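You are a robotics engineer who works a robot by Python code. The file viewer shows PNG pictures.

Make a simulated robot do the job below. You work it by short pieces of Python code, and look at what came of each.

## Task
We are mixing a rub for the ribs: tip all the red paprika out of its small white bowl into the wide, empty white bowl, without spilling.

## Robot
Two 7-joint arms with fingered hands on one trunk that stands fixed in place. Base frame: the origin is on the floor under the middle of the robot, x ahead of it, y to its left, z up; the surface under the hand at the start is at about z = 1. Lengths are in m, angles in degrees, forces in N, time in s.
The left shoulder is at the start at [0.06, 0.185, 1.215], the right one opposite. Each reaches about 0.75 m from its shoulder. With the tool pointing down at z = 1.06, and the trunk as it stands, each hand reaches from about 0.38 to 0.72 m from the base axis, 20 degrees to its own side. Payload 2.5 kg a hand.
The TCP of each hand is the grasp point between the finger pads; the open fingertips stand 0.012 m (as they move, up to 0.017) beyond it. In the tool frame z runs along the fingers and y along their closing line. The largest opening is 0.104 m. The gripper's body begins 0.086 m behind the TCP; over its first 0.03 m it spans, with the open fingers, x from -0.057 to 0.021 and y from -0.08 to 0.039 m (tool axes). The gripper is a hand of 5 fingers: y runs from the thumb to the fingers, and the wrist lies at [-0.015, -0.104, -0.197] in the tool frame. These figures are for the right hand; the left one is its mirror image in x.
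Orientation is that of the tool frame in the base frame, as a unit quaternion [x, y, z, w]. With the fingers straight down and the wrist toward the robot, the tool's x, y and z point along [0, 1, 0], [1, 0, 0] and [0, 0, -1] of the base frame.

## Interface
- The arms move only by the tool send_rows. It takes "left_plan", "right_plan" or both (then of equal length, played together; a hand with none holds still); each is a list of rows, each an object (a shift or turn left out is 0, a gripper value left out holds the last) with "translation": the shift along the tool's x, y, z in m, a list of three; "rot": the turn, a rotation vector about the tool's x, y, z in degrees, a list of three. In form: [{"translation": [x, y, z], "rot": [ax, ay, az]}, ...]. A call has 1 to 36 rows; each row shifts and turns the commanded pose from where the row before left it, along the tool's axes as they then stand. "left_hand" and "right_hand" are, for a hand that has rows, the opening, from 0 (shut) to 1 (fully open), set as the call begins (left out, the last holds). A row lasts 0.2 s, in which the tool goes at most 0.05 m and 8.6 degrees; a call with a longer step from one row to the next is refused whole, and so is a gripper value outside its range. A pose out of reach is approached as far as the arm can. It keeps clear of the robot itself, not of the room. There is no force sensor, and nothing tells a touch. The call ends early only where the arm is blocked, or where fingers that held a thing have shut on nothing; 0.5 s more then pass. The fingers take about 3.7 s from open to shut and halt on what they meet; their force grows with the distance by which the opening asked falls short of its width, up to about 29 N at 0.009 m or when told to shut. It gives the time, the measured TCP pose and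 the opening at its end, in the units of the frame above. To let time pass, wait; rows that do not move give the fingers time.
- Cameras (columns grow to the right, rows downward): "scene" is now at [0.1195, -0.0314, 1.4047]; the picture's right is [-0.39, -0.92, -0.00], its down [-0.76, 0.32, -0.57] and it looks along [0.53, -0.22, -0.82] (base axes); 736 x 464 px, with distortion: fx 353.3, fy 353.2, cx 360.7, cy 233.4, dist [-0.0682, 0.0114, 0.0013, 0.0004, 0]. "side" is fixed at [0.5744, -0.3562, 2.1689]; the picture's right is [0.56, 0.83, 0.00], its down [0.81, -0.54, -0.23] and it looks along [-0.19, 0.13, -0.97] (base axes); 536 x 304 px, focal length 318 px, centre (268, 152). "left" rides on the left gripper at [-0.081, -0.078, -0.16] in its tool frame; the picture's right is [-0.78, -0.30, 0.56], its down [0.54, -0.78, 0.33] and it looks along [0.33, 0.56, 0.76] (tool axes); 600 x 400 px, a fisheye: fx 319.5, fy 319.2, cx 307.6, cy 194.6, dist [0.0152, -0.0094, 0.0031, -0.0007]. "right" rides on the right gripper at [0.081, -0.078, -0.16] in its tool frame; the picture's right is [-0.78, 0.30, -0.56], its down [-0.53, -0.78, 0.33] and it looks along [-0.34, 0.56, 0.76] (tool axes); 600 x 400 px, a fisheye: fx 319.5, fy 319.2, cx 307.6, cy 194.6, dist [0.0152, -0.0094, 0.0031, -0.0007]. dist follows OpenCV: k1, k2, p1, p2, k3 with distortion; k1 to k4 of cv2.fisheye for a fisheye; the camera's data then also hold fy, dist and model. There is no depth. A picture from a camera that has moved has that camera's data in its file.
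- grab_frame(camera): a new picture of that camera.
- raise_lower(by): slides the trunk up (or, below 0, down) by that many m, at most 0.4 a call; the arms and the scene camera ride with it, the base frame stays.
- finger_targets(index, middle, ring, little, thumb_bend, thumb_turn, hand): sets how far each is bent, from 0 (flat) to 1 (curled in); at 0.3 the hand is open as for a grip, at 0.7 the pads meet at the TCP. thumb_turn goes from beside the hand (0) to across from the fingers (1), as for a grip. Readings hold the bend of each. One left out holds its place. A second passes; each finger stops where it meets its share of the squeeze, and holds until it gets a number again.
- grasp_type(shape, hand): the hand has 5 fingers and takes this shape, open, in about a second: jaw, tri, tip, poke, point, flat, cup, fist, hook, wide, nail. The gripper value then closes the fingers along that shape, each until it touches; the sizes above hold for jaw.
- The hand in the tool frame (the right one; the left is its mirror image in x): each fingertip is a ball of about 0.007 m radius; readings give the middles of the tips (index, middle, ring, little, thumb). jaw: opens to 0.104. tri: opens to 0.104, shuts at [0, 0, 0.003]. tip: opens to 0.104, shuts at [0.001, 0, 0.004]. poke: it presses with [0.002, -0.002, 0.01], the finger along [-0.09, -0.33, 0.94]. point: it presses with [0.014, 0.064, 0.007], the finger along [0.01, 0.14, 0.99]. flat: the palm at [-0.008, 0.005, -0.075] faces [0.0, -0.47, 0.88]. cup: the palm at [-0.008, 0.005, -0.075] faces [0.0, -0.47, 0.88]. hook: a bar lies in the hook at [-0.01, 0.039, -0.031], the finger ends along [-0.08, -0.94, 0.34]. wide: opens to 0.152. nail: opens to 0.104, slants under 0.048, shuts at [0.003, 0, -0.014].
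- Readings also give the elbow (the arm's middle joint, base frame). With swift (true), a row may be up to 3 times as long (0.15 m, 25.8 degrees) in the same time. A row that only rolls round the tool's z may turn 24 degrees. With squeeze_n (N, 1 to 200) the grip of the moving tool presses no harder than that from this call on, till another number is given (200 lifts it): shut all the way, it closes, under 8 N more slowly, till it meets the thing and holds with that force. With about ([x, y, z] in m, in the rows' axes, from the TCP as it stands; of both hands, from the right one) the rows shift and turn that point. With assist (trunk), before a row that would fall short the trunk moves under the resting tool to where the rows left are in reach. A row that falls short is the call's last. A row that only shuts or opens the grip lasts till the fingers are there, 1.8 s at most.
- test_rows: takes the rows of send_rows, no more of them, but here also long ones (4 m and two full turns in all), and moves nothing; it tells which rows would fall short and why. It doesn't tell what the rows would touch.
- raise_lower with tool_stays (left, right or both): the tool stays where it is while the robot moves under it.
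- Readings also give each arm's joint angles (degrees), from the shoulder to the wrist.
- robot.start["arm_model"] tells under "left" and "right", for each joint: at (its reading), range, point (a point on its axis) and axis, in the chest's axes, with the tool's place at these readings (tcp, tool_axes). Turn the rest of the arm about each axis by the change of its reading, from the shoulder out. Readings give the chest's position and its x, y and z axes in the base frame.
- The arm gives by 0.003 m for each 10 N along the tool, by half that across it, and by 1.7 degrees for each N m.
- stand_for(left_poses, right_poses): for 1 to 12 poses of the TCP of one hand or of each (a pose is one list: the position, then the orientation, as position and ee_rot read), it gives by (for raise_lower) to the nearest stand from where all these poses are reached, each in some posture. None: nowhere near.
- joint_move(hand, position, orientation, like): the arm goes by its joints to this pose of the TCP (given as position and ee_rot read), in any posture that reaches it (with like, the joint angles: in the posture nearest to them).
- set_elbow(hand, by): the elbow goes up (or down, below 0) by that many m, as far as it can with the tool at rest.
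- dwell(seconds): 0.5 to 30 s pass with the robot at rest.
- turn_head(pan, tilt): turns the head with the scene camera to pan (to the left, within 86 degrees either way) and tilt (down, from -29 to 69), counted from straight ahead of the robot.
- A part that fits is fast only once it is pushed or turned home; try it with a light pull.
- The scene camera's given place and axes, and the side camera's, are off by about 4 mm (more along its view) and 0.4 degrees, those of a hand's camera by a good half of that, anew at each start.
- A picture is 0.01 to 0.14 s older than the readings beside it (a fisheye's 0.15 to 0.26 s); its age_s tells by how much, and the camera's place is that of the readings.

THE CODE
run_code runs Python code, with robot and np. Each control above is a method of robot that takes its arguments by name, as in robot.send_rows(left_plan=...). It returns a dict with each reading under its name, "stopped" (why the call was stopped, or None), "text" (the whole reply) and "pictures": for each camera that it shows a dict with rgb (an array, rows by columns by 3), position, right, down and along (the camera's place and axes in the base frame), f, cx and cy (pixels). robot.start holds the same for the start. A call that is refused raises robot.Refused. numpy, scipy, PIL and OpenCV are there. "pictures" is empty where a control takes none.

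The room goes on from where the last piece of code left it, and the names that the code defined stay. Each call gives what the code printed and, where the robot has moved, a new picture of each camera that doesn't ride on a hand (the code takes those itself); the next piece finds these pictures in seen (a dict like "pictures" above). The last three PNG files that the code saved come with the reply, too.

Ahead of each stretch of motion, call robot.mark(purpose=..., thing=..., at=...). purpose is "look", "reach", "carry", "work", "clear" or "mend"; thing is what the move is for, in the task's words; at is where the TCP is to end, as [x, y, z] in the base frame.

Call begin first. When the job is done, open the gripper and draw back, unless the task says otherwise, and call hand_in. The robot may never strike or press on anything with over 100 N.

Request:
begin()

```text
The code runs in /workdir/runs/start0.
t: 0.0
left_position: [0.3252, -0.0173, 1.412]
left_ee_rot: [0.707, 0.708, -0.001, 0.0]
left_grip_width: 0.1037
left_shape: jaw
left_bend: [0.3, 0.3, 0.3, 0.3, 0.3, 0.97]
left_fingertips: [[-0.0059, 0.0581, 0.0027], [0.011, 0.059, 0.0042], [0.0284, 0.0602, -0.0006], [0.043, 0.0575, -0.0198], [0.0009, -0.0594, 0.002]]
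left_joint angles: [152.8, 8.3, -80.5, 66.2, -70.6, 111.4, -116.0]
left_elbow: [0.18, 0.2037, 1.4553]
right_position: [0.2676, -0.4122, 1.3631]
right_ee_rot: [0.706, 0.708, 0.0, -0.002]
right_grip_width: 0.1038
right_shape: jaw
right_bend: [0.3, 0.3, 0.3, 0.3, 0.3, 0.97]
right_fingertips: [[0.0055, 0.0583, 0.0034], [-0.0111, 0.0592, 0.0036], [-0.0284, 0.0592, 0.0003], [-0.0432, 0.0568, -0.0191], [-0.0008, -0.0591, 0.0012]]
right_joint angles: [27.2, 121.6, 21.8, 78.6, 119.4, -104.7, 1.3]
right_elbow: [0.0102, -0.4106, 1.3553]
trunk travel left (down, up): [-0.77, 0.08]
chest position: [0.0014, -0.0027, 1.216]
chest axes: [[1.0, 0.0004, -0.0018], [-0.0004, 1.0, 0.002], [0.0018, -0.002, 1.0]]
head pan, tilt: [-23.1, 55.1]
at 0 s; pictures: scene, side
```

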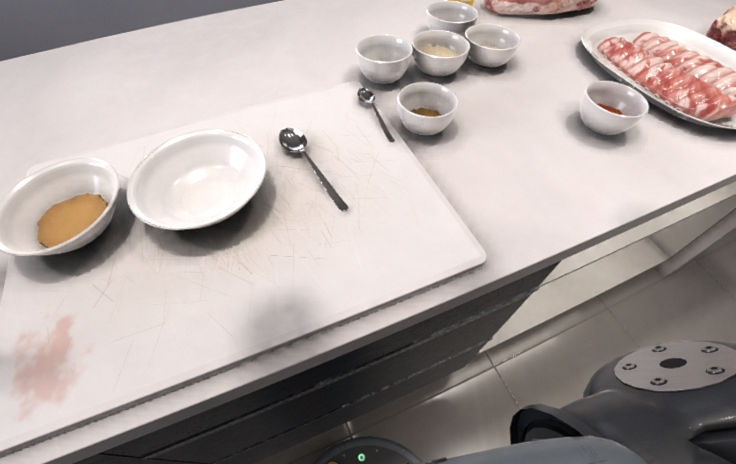

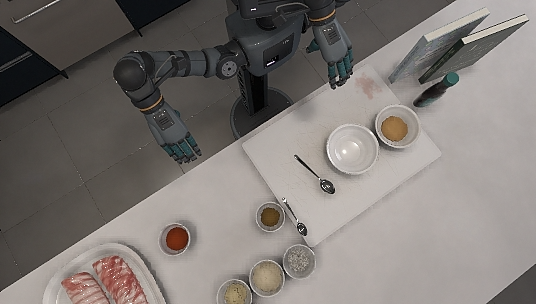

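```python
from PIL import Image
import cv2
print(robot.start.keys())
print(robot.start['arm_model'])
P={}
for c in ['scene','side','left','right']:
    r=robot.grab_frame(camera=c)
    p=r['pictures'][c]; P[c]=p
    print(c,{k:v for k,v in p.items() if k!='rgb'})
def up(p,box,s,name):
    im=Image.fromarray(p['rgb']).crop(box)
    im.resize((im.width*s,im.height*s),Image.BICUBIC).save(name)
up(P['scene'],(540,50,700,170),6,'a.png')
Image.fromarray(P['right']['rgb']).resize((1200,800),Image.BICUBIC).save('b.png')
Image.fromarray(P['left']['rgb']).resize((1200,800),Image.BICUBIC).save('c.png')
```

```text
dict_keys(['stopped', 'text', 't', 'left_position', 'left_ee_rot', 'left_grip_width', 'left_shape', 'left_bend', 'left_fingertips', 'left_joint angles', 'left_elbow', 'right_position', 'right_ee_rot', 'right_grip_width', 'right_shape', 'right_bend', 'right_fingertips', 'right_joint angles', 'right_elbow', 'trunk travel left (down, up)', 'chest position', 'chest axes', 'head pan, tilt', 'pictures', 'arm_model'])
{'left': {'at': [152.81, 8.26, -80.46, 66.15, -70.61, 111.43, -116.04], 'range': [[-66.0, 170.0], [-23.0, 147.0], [-147.0, 147.0], [2.0, 144.0], [-164.0, 164.0], [-115.0, 115.0], [-172.0, 172.0]], 'point': [[0.0578, 0.1273, -0.0002], [0.0578, 0.1875, -0.0003], [0.0943, 0.1992, 0.071], [0.1778, 0.2072, 0.2416], [0.1954, 0.1497, 0.3003], [0.2138, 0.0052, 0.3943], [0.247, 0.005, 0.3505]], 'axis': [[0.0, -1.0, 0.002], [-0.8903, 0.0009, 0.4554], [-0.4506, -0.1454, -0.8808], [0.8888, -0.1649, -0.4275], [-0.1062, 0.8335, -0.5422], [0.7155, 0.4427, 0.5404], [-0.6039, 0.0031, 0.797]], 'slides': [False, False, False, False, False, False, False], 'tcp': [0.3188, -0.0106, 0.1974], 'tool_axes': [[-0.0014, 1.0, -0.005], [1.0, 0.0014, 0.0026], [0.0026, -0.005, -1.0]]}, 'right':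 {'at': [27.21, 121.56, 21.84, 78.6, 119.38, -104.65, 1.26], 'range': [[-66.0, 170.0], [-23.0, 147.0], [-147.0, 147.0], [2.0, 144.0], [-164.0, 164.0], [-115.0, 115.0], [-172.0, 172.0]], 'point': [[0.0578, -0.1223, 0.0003], [0.0578, -0.1825, 0.0004], [0.0384, -0.2515, 0.0382], [0.0066, -0.4084, 0.1406], [0.0496, -0.4239, 0.211], [0.1568, -0.4198, 0.3473], [0.19, -0.4199, 0.3034]], 'axis': [[0.0, -1.0, 0.002], [-0.8885, -0.0009, -0.4589], [-0.2402, -0.8512, 0.4667], [-0.6935, 0.4868, 0.531], [0.6183, 0.024, 0.7856], [0.0181, -0.9997, 0.0163], [0.6037, -0.0021, -0.7972]], 'slides': [False, False, False, False, False, False, False], 'tcp': [0.2617, -0.4053, 0.1502], 'tool_axes': [[-0.0005, 1.0, -0.003], [1.0, 0.0005, 0.0024], [0.0024, -0.003, -1.0]]}}
scene {'position': array([ 0.1195, -0.0314,  1.4047]), 'right': array([-0.3921, -0.9199, -0.0012]), 'down': array([-0.7552,  0.3226, -0.5706]), 'along': array([ 0.5253, -0.2229, -0.8212]), 'f': 353.3, 'cx': 360.7, 'cy': 233.4, 'fy': 353.2, 'dist': array([-0.0682,  0.0114,  0.0013,  0.0004,  0.    ]), 'model': 'radial', 'age_s': 0.05}
side {'position': array([ 0.5744, -0.3562,  2.1689]), 'right': array([0.557 , 0.8305, 0.    ]), 'down': array([ 0.8092, -0.5427, -0.2251]), 'along': array([-0.187 ,  0.1254, -0.9743]), 'f': 318.2, 'cx': 268.0, 'cy': 152.0, 'age_s': 0.038}
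left {'position': array([ 0.2446, -0.0971,  1.5707]), 'right': array([-0.2938, -0.7772, -0.5565]), 'down': array([-0.7784,  0.5324, -0.3326]), 'along': array([ 0.5548,  0.3355, -0.7614]), 'f': 319.5, 'cx': 307.6, 'cy': 194.6, 'fy': 319.2, 'dist': array([ 0.0152, -0.0094,  0.0031, -0.0007]), 'model': 'fisheye', 'age_s': 0.214}
right {'position': array([ 0.1884, -0.3294,  1.5242]), 'right': array([ 0.299 , -0.7759,  0.5555]), 'down': array([-0.7768, -0.536 , -0.3306]), 'along': array([ 0.5543, -0.3326, -0.7629]), 'f': 319.5, 'cx': 307.6, 'cy': 194.6, 'fy': 319.2, 'dist': array([ 0.0152, -0.0094,  0.0031, -0.0007]), 'model': 'fisheye', 'age_s': 0.188}
at 0 s; pictures: a.png, b.png, c.png
```

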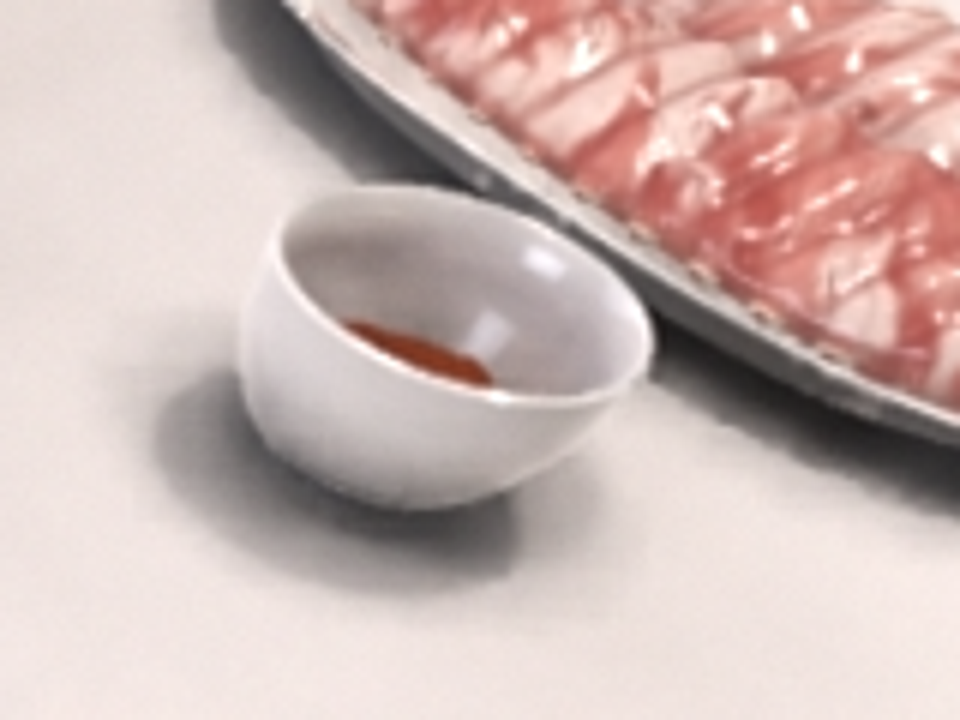

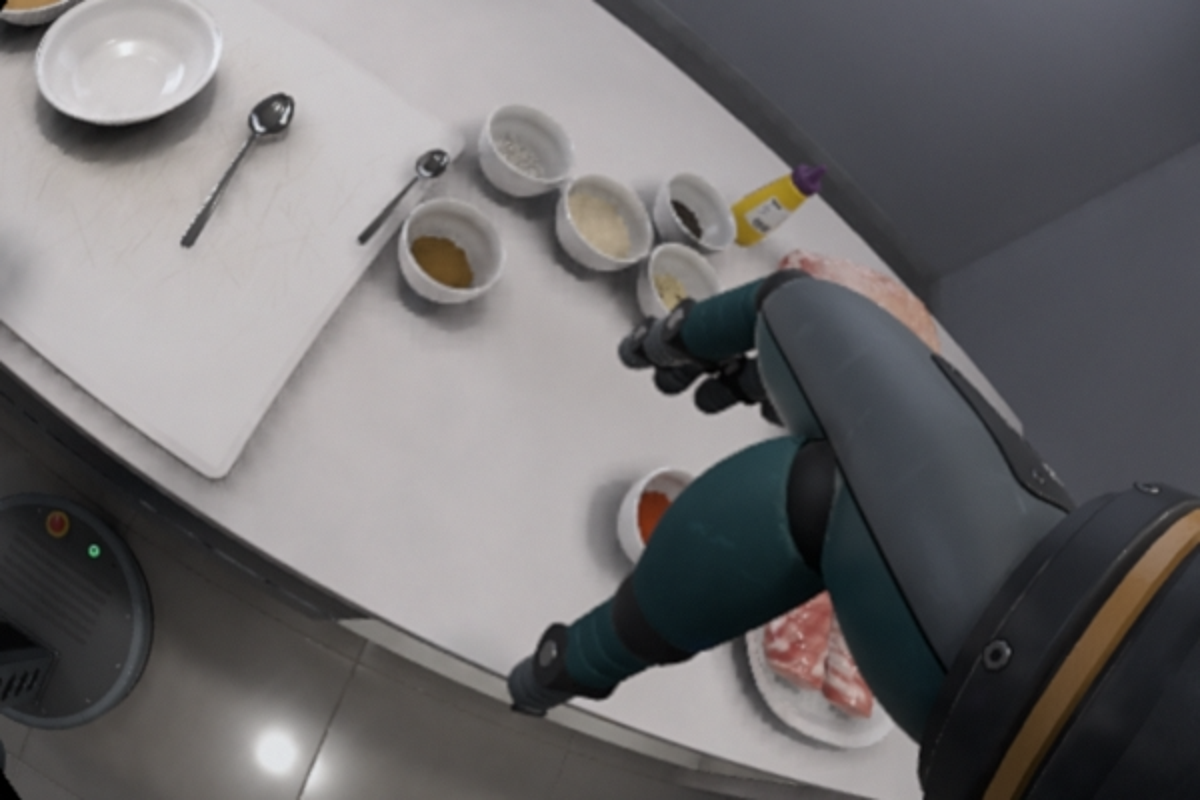

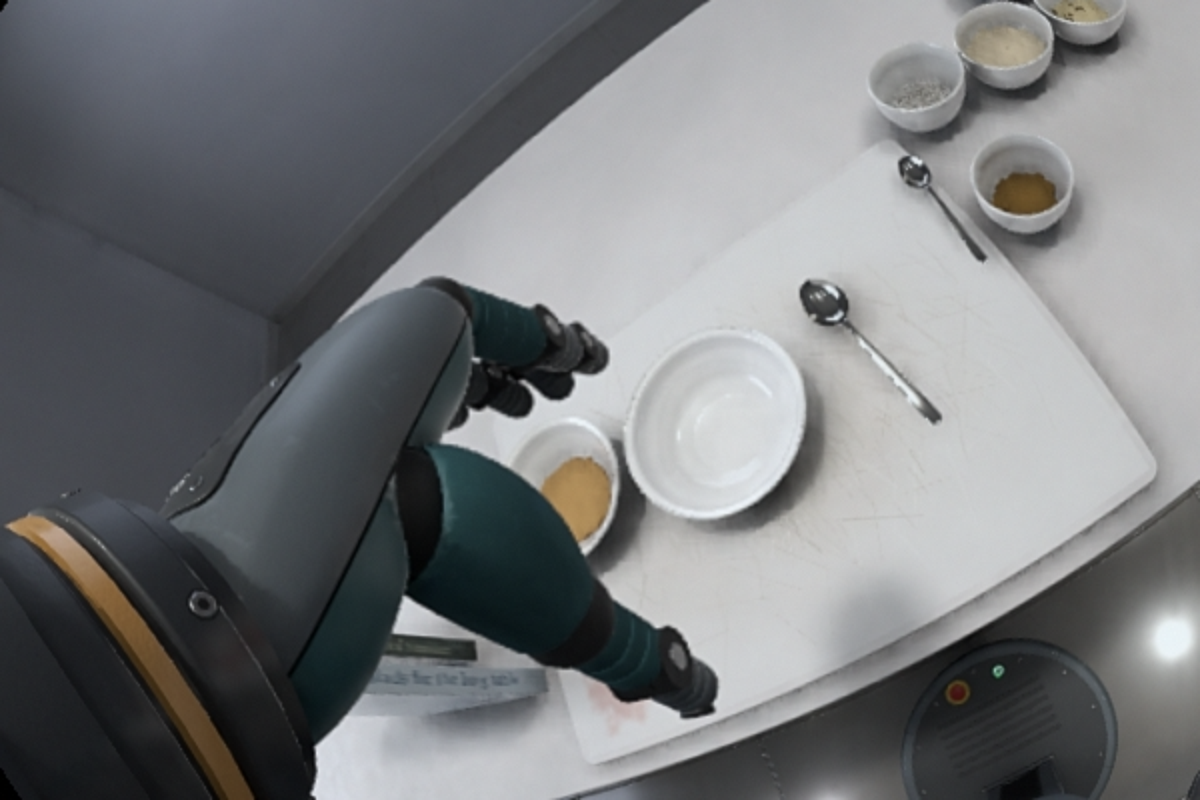

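```python
from scipy.spatial.transform import Rotation as Rot
from scipy.optimize import least_squares
def KD(p):
    K=np.array([[p['f'],0,p['cx']],[0,p.get('fy',p['f']),p['cy']],[0,0,1.]])
    return K,np.array(p.get('dist',np.zeros(5)),float)
def Rc(p): return np.array([p['right'],p['down'],p['along']],float)
def proj(p,X):
    X=np.atleast_2d(X).astype(float); Xc=(X-p['position'])@Rc(p).T
    K,D=KD(p)
    if p.get('model')=='fisheye':
        uv,_=cv2.fisheye.projectPoints(Xc.reshape(-1,1,3),np.zeros(3),np.zeros(3),K,D)
    else: uv,_=cv2.projectPoints(Xc.reshape(-1,1,3),np.zeros(3),np.zeros(3),K,D)
    return uv.reshape(-1,2)
def ray(p,uv):
    uv=np.atleast_2d(np.array(uv,float)).reshape(-1,1,2);K,D=KD(p)
    if p.get('model')=='fisheye': n=cv2.fisheye.undistortPoints(uv,K,D)
    else: n=cv2.undistortPoints(uv,K,D)
    n=n.reshape(-1,2); d=np.c_[n,np.ones(len(n))]@Rc(p)
    return d/np.linalg.norm(d,axis=1,keepdims=True)
def onz(p,uv,z):
    d=ray(p,uv); t=(z-p['position'][2])/d[:,2]
    return p['position']+d*t[:,None]
def tri(obs):
    A=np.zeros((3,3));b=np.zeros(3)
    for p,uv in obs:
        d=ray(p,uv)[0];M=np.eye(3)-np.outer(d,d);A+=M;b+=M@p['position']
    X=np.linalg.solve(A,b)
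    return X,[np.round(proj(p,X)[0]-uv,1) for p,uv in obs]
up(P['side'],(140,190,330,304),6,'a.png')
up(P['side'],(280,90,450,210),6,'b.png')
up(P['scene'],(0,100,300,300),4,'c.png')
```

```text
at 0 s; pictures: a.png, b.png, c.png
```

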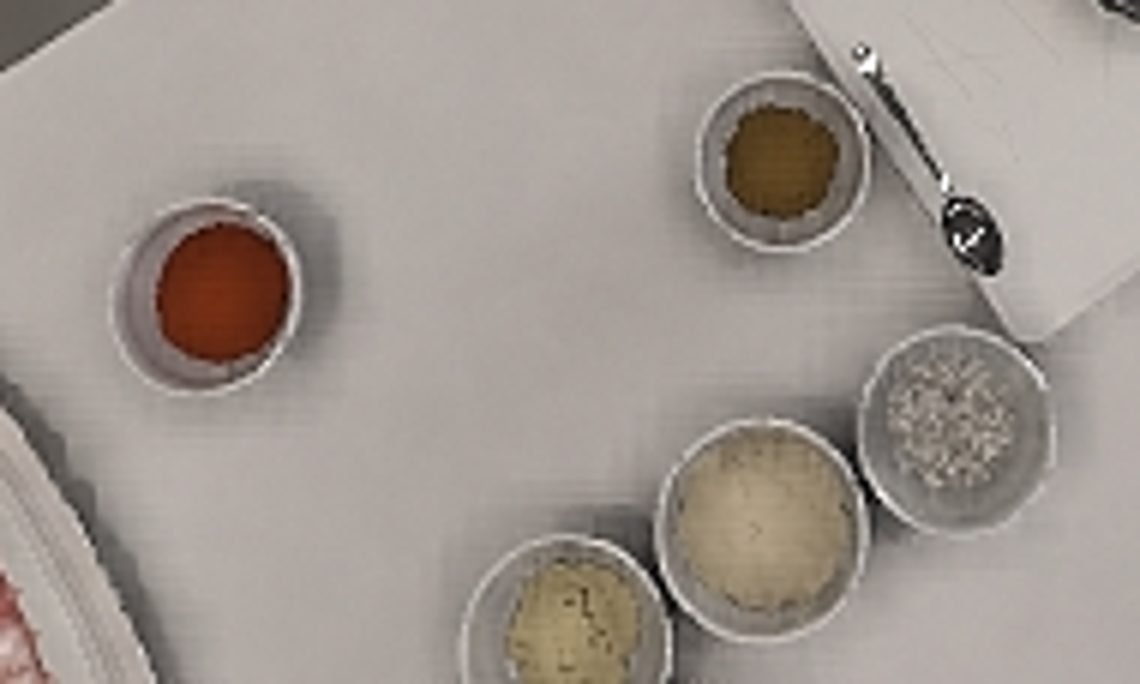

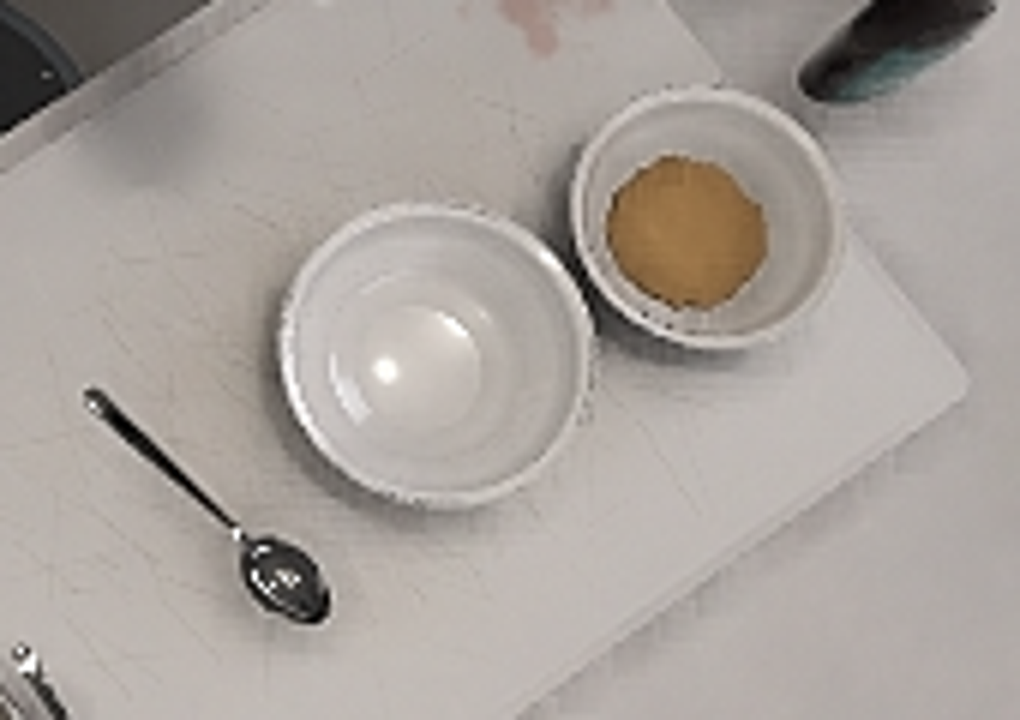

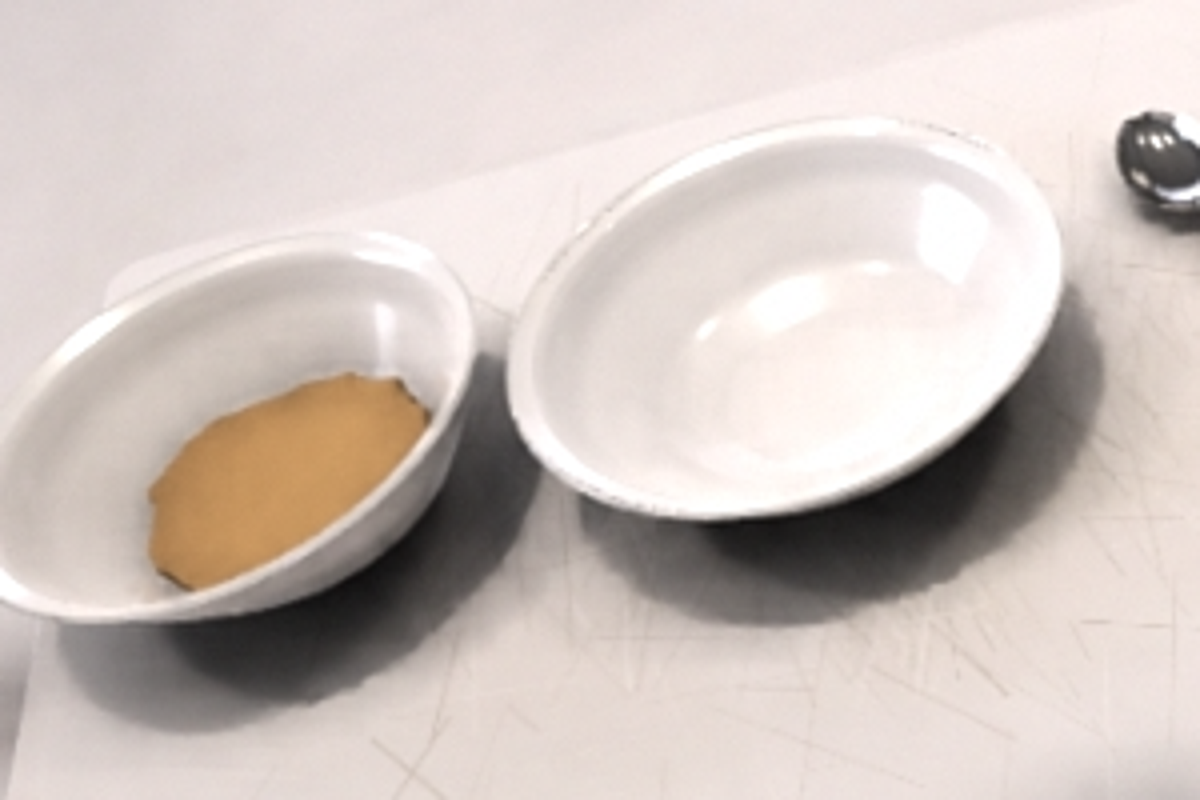

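```python
def cv(pts,box,s): return np.array(pts,float)/s+np.array(box[:2])-0.5
def fitc(obs,x0):
    def res(x):
        out=[]
        for p,uv in obs:
            th=np.linspace(0,2*np.pi,1440)
            C=np.c_[x[0]+x[3]*np.cos(th),x[1]+x[3]*np.sin(th),np.full(len(th),x[2])]
            q=proj(p,C)
            X=onz(p,uv,x[2]); sg=np.sign(np.hypot(X[:,0]-x[0],X[:,1]-x[1])-x[3])
            out+=list(sg*np.min(np.linalg.norm(q[None]-uv[:,None],axis=2),axis=1))
        return np.array(out)
    def res0(x):
        out=[]
        for p,uv in obs:
            X=onz(p,uv,x[2]);out+=list(np.hypot(X[:,0]-x[0],X[:,1]-x[1])-x[3])
        return np.array(out)
    r=least_squares(res0,x0)
    return r.x,np.round(res(r.x),1)
pap_sc=cv([(272,245),(300,200),(360,184),(450,192),(550,225),(620,280),(655,345),(630,390),(570,405),(490,402),(400,372),(320,318)],(540,50),6)
pap_sd=cv([(110,300),(135,237),(210,198),(275,225),(303,285),(275,360),(200,397),(135,368)],(140,190),6)
print('pap',fitc([(P['scene'],pap_sc),(P['side'],pap_sd)],[.4,-.6,1.05,.05]))
w_sc=cv([(508,370),(545,270),(640,185),(750,133),(860,117),(970,135),(1040,195),(1063,270),(1030,360),(950,445),(830,505),(700,520),(590,497),(530,445)],(0,100),4)
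w_sd=cv([(278,350),(320,250),(430,202),(540,240),(597,345),(555,455),(440,508),(325,460)],(280,90),6)
w_l=cv([(624,440),(650,372),(720,328),(780,345),(806,405),(780,478),(710,520),(650,502)],(0,0),2)
print('wide',fitc([(P['scene'],w_sc),(P['side'],w_sd),(P['left'],w_l)],[.5,0,1.05,.09]))
print('wide',fitc([(P['scene'],w_sc),(P['side'],w_sd)],[.5,0,1.05,.09]))
cu_sd=cv([(696,160),(722,97),(785,72),(848,100),(872,160),(845,226),(780,253),(720,225)],(140,190),6)
cu_l=cv([(971,180),(990,143),(1025,133),(1060,150),(1074,185),(1058,212),(1025,222),(990,209)],(0,0),2)
print('cumin',fitc([(P['left'],cu_l),(P['side'],cu_sd)],[.5,-.3,1.05,.05]))
# spoon tip, board corner
print(tri([(P['scene'],(345,208)),(P['side'],(295,156)),(P['left'],(468,209)),(P['right'],(93,122))]))
print(tri([(P['scene'],(392,140)),(P['side'],(283.5,198.5)),(P['left'],(491,129.5)),(P['right'],(180.5,120))]))
print(tri([(P['scene'],(486,260)),(P['left'],(578,234)),(P['right'],(109,239))]))
up(P['scene'],(330,0,736,290),3,'a.png')
up(P['side'],(0,0,536,304),3,'b.png')
up(P['right'],(280,200,400,320),7,'c.png')
```

```text
pap (array([ 0.43239408, -0.64506853,  1.05824623,  0.05392492]), array([-0.8, -0.7, -0.3, -0. ,  0.7,  0.1,  0.4,  0.7,  0.2,  0.6,  0.2,
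       -0.7, -0.5, -0.7, -0.3, -0. ,  0.6,  0.4,  0.3, -0.3]))
wide (array([0.52043692, 0.04494108, 1.06179864, 0.09435406]), array([-2.1, -1.5, -1.3, -0.3,  0.1,  0.9,  0.4,  1.6,  1.5,  2.2,  2. ,
        0.2, -0.7, -2. ,  0.5, -0.1,  0.3,  0.6,  0.2, -1.6, -0.5,  0.3,
        2.8,  1.5,  1.4, -0.2, -3. , -4.2, -1.7,  1.4]))
wide (array([0.51803946, 0.04328012, 1.06257196, 0.09415343]), array([-1. , -0.4, -0.5,  0.3,  0.3,  0.7, -0.5,  0.2,  0.2,  1. ,  1. ,
       -0.5, -0.6, -1.3, -0.2, -0.8,  0.1,  0.9,  0.9, -0.8, -0.1,  0.1]))
cumin (array([ 0.55492069, -0.33080183,  1.06076968,  0.05057932]), array([ 1.7,  1. ,  0.6, -1.6, -1.7, -0.4,  0.6,  0.6,  0.7,  0.6, -0. ,
       -0.6, -1. , -0.9,  0.1,  0.6]))
(array([ 0.42323887, -0.1319922 ,  1.01606269]), [array([-2.7, -2.8]), array([0.5, 0.2]), array([2.1, 1. ]), array([-0.5,  1.9])])
(array([ 0.52832219, -0.256571  ,  1.01629518]), [array([-2.8, -2.6]), array([0.4, 0.3]), array([2.3, 0.6]), array([-0.7,  1.8])])
(array([ 0.27794583, -0.27331895,  1.00552653]), [array([-4. , -3.9]), array([1.1, 2.5]), array([0.7, 2.2])])
at 0 s; pictures: a.png, b.png, c.png
```

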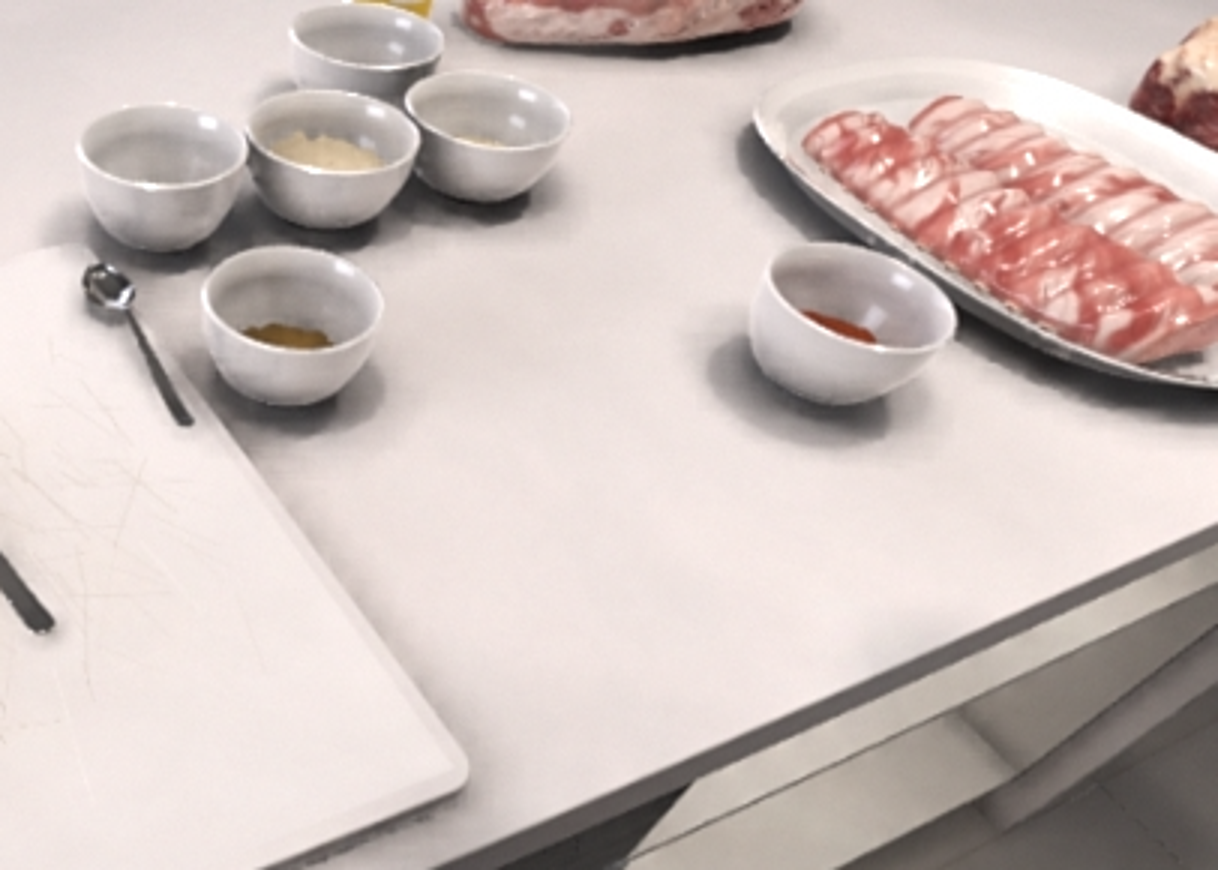

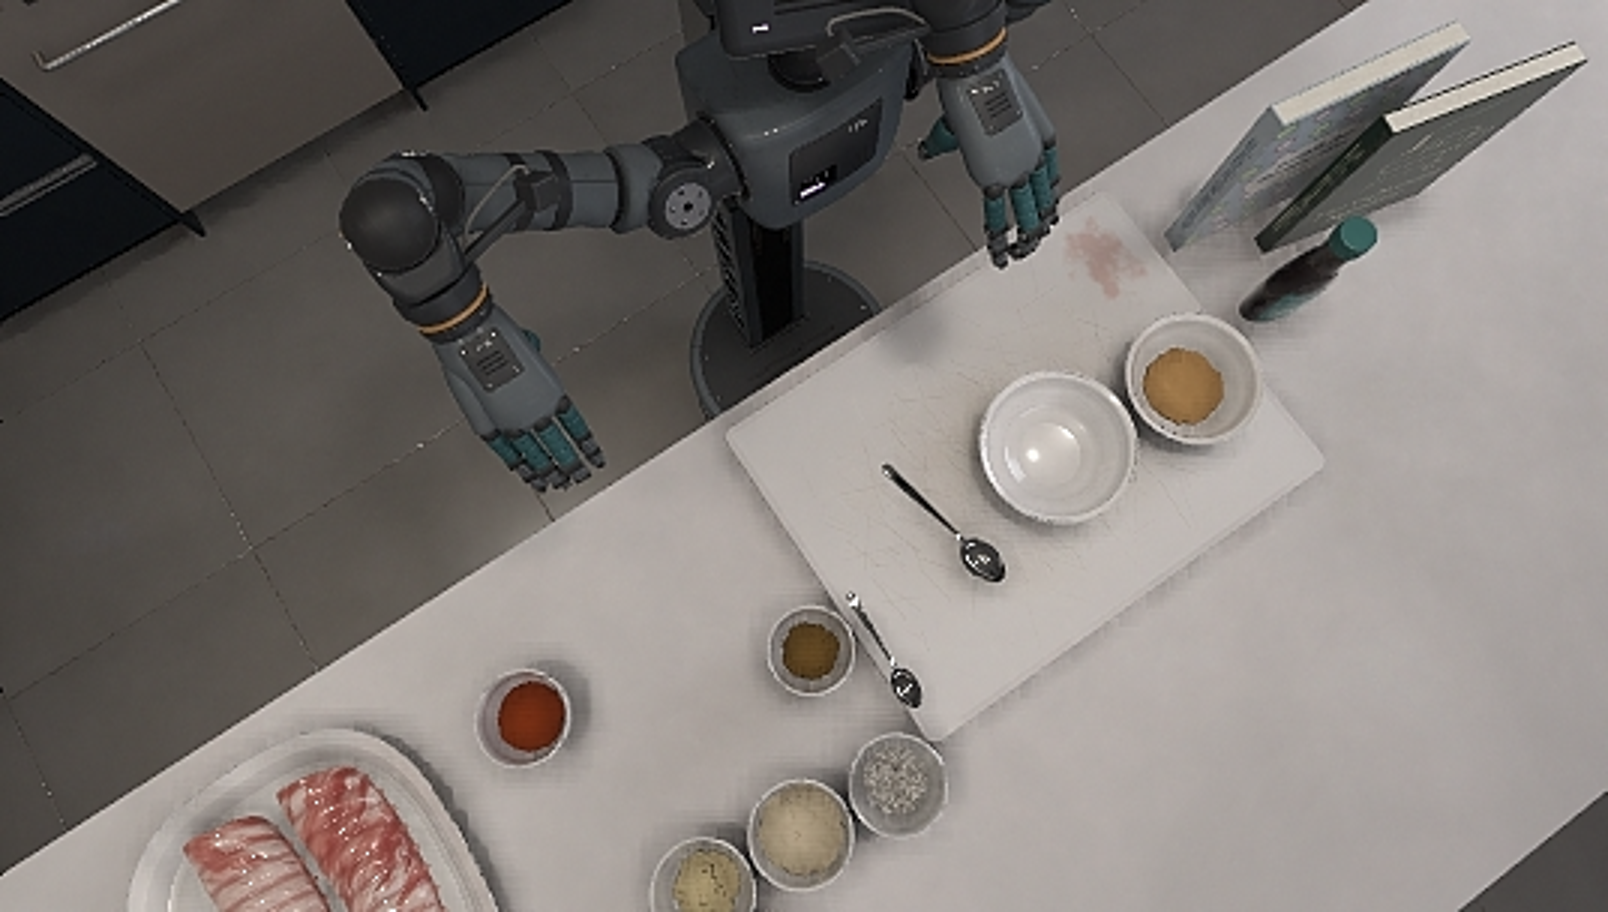

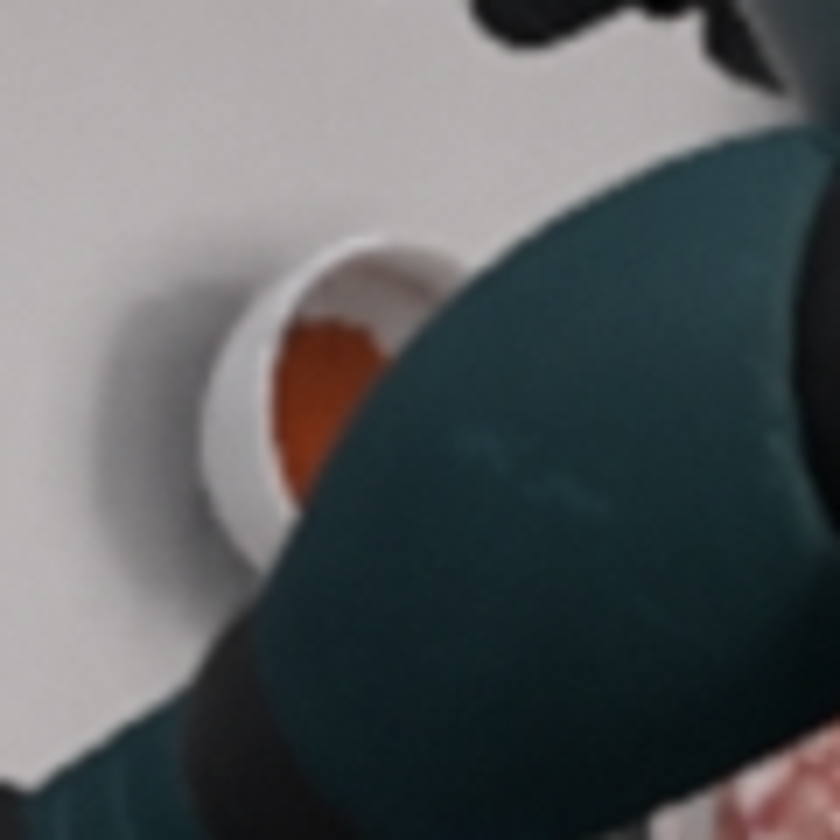

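```python
# average several frames for less grain
for c in ['scene','side','left','right']:
    fr=[robot.grab_frame(camera=c)['pictures'][c] for i in range(4)]
    p=dict(fr[0]); p['rgb']=np.mean([f['rgb'] for f in fr],axis=0).astype(np.uint8); P[c]=p
def circ(c,r,n=90):
    th=np.linspace(0,2*np.pi,n); return np.c_[c[0]+r*np.cos(th),c[1]+r*np.sin(th),np.full(n,c[2])]
def over(p,box,s,name,curves=(),pts=()):
    im=np.array(Image.fromarray(p['rgb']).crop(box).resize(((box[2]-box[0])*s,(box[3]-box[1])*s),Image.BICUBIC))
    cols=[(0,200,0),(0,0,255),(255,0,0),(255,0,255),(0,200,200),(200,160,0)]
    for i,C in enumerate(curves):
        q=((proj(p,C)+0.5-np.array(box[:2]))*s).astype(np.int32)
        cv2.polylines(im,[q],False,cols[i%6],1,cv2.LINE_AA)
    for i,X in enumerate(pts):
        q=((proj(p,X)[0]+0.5-np.array(box[:2]))*s).astype(int); cv2.circle(im,tuple(map(int,q)),4,cols[i%6],-1)
    Image.fromarray(im).save(name)
c0=np.array([0.4324,-0.645,1.058])
prof=[(0,.054),(.015,.052),(.03,.048),(.045,.040),(.055,.031),(.062,.022)]
over(P['scene'],(560,65,670,150),10,'a.png',[circ(c0-[0,0,h],r) for h,r in prof])
over(P['right'],(280,200,400,320),7,'b.png',[circ(c0-[0,0,h],r) for h,r in prof])
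print('platter edge',np.round(onz(P['side'],cv([(135,880),(175,810),(260,755),(340,728),(390,745),(440,800),(490,900)],(0,0),3),1.02),3))
print('counter edge side',np.round(onz(P['side'],cv([(0,872),(550,522),(1365,2)],(0,0),3),1.0),3))
for z in [0.99,1.0,1.01]:
    print(z,'scene',np.round(onz(P['scene'],cv([(440,866),(700,752),(1215,525)],(330,0),3),z),3)[:,:2].tolist(),'side',np.round(onz(P['side'],cv([(0,872),(550,522)],(0,0),3),z),3)[:,:2].tolist())
```

```text
platter edge [[ 0.339 -1.103  1.02 ]
 [ 0.296 -1.034  1.02 ]
 [ 0.296 -0.926  1.02 ]
 [ 0.321 -0.836  1.02 ]
 [ 0.37  -0.797  1.02 ]
 [ 0.455 -0.778  1.02 ]
 [ 0.579 -0.783  1.02 ]]
counter edge side [[ 0.241 -1.241  1.   ]
 [ 0.242 -0.514  1.   ]
 [ 0.242  0.818  1.   ]]
0.99 scene [[0.246, -0.248], [0.246, -0.395], [0.244, -0.797]] side [[0.238, -1.248], [0.239, -0.515]]
1.0 scene [[0.243, -0.243], [0.243, -0.386], [0.241, -0.778]] side [[0.241, -1.241], [0.242, -0.514]]
1.01 scene [[0.24, -0.238], [0.24, -0.378], [0.238, -0.76]] side [[0.244, -1.233], [0.245, -0.513]]
at 0 s; pictures: a.png, b.png
```

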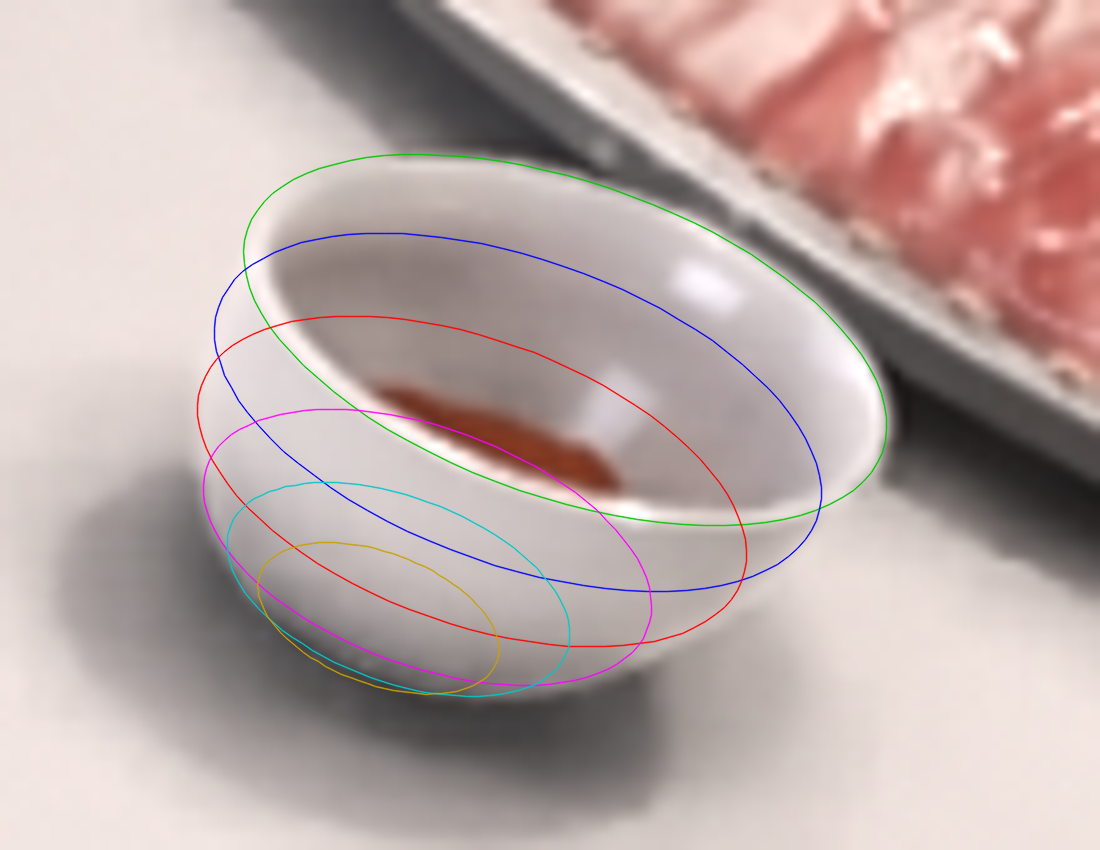

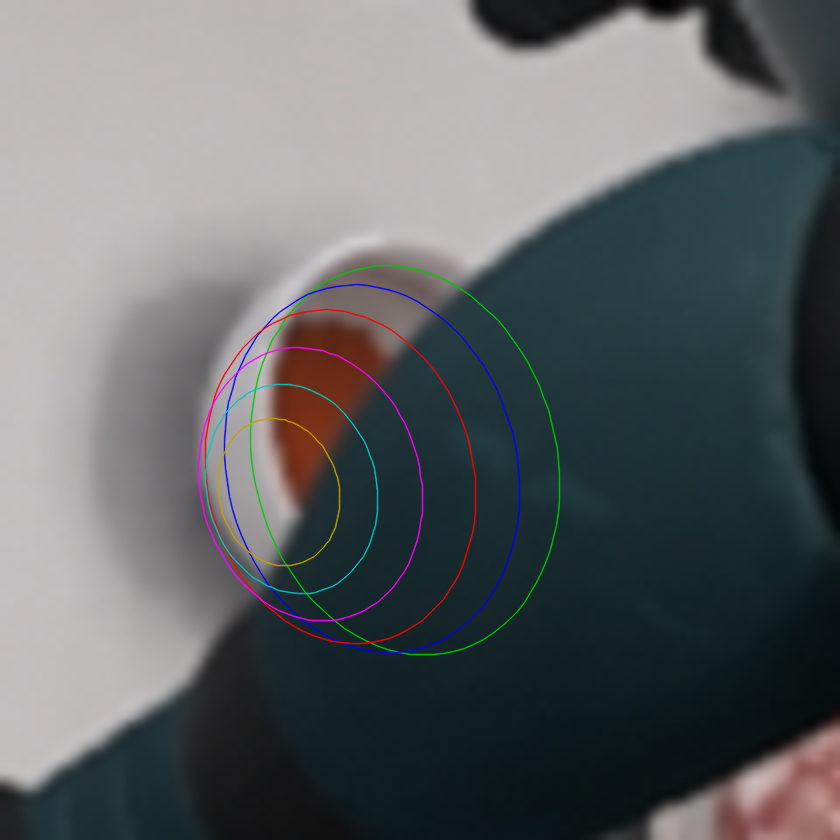

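```python
def edgepts(p,c,r,n=48,w=4):
    return None
up(P['right'],(180,40,380,170),6,'a.png')
up(P['left'],(420,0,570,140),7,'b.png')
up(P['right'],(0,0,170,135),7,'c.png')
AM=robot.start['arm_model']['right']
q0=np.array(AM['at']);PT=np.array(AM['point']);AX=np.array(AM['axis']);AX/=np.linalg.norm(AX,axis=1,keepdims=True)
RG=np.array(AM['range']);CH=np.array(robot.start['chest position']);CR=np.array(robot.start['chest axes']).T
T0=np.array(AM['tool_axes']).T; tcp0=np.array(AM['tcp'])
def fk(q,dz=0):
    R=np.eye(3);t=np.zeros(3);pts=[]
    Rs=Rot.from_rotvec(AX*np.radians(q-q0)[:,None]).as_matrix()
    for i in range(7):
        pts.append(R@PT[i]+t)
        Ri=Rs[i]
        t=R@(PT[i]-Ri@PT[i])+t;R=R@Ri
    ch=CH+[0,0,dz]
    return ch+CR@(R@tcp0+t),CR@R@T0,ch+np.array(pts)@CR.T
print(fk(q0))
print('j7 axis in tool',T0.T@AX[6],'j6 pt in tool',T0.T@(PT[5]-tcp0),'j7 pt',T0.T@(PT[6]-tcp0))
print(fk(np.zeros(7)))
```

```text
(array([ 0.26353248, -0.40819572,  1.36491834]), array([[-9.05400000e-04,  1.00000412e+00,  6.01200000e-04],
       [ 1.00000580e+00,  8.95200000e-04, -9.99040000e-04],
       [-9.99100000e-04,  6.01000000e-04, -1.00001032e+00]]), array([[ 0.05924946, -0.12497748,  1.21595136],
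       [ 0.05927372, -0.18517768,  1.21593096],
       [ 0.03996936, -0.25426104,  1.25362788],
       [ 0.00841644, -0.41137856,  1.35577132],
       [ 0.05154936, -0.42700216,  1.42606292],
       [ 0.15899306, -0.42313188,  1.56217816],
       [ 0.19211408, -0.4231308 ,  1.5182182 ]]))
j7 axis in tool [-1.02500721e-05  6.01789901e-01  7.98660795e-01] j6 pt in tool [-0.01503885 -0.10443421 -0.19730826] j7 pt [-0.01502375 -0.07133962 -0.15332828]
(array([ 0.02406997, -0.17019585,  0.47052586]), array([[-2.65442694e-04,  7.98570753e-01, -6.01912540e-01],
       [ 1.00000667e+00,  2.05662478e-04, -1.53811915e-04],
       [ 5.53333993e-06, -6.01910524e-01, -7.98574423e-01]]), array([[ 0.05924946, -0.12497748,  1.21595136],
       [ 0.0592644 , -0.18517768,  1.21593323],
       [ 0.05931574, -0.18512287,  1.13490088],
       [ 0.07937639, -0.18515212,  0.94592352],
       [ 0.05937746, -0.18516919,  0.86440358],
       [ 0.05943635, -0.18522756,  0.69094883],
       [ 0.05939323, -0.18521135,  0.63590812]]))
at 0 s; pictures: a.png, b.png, c.png
```

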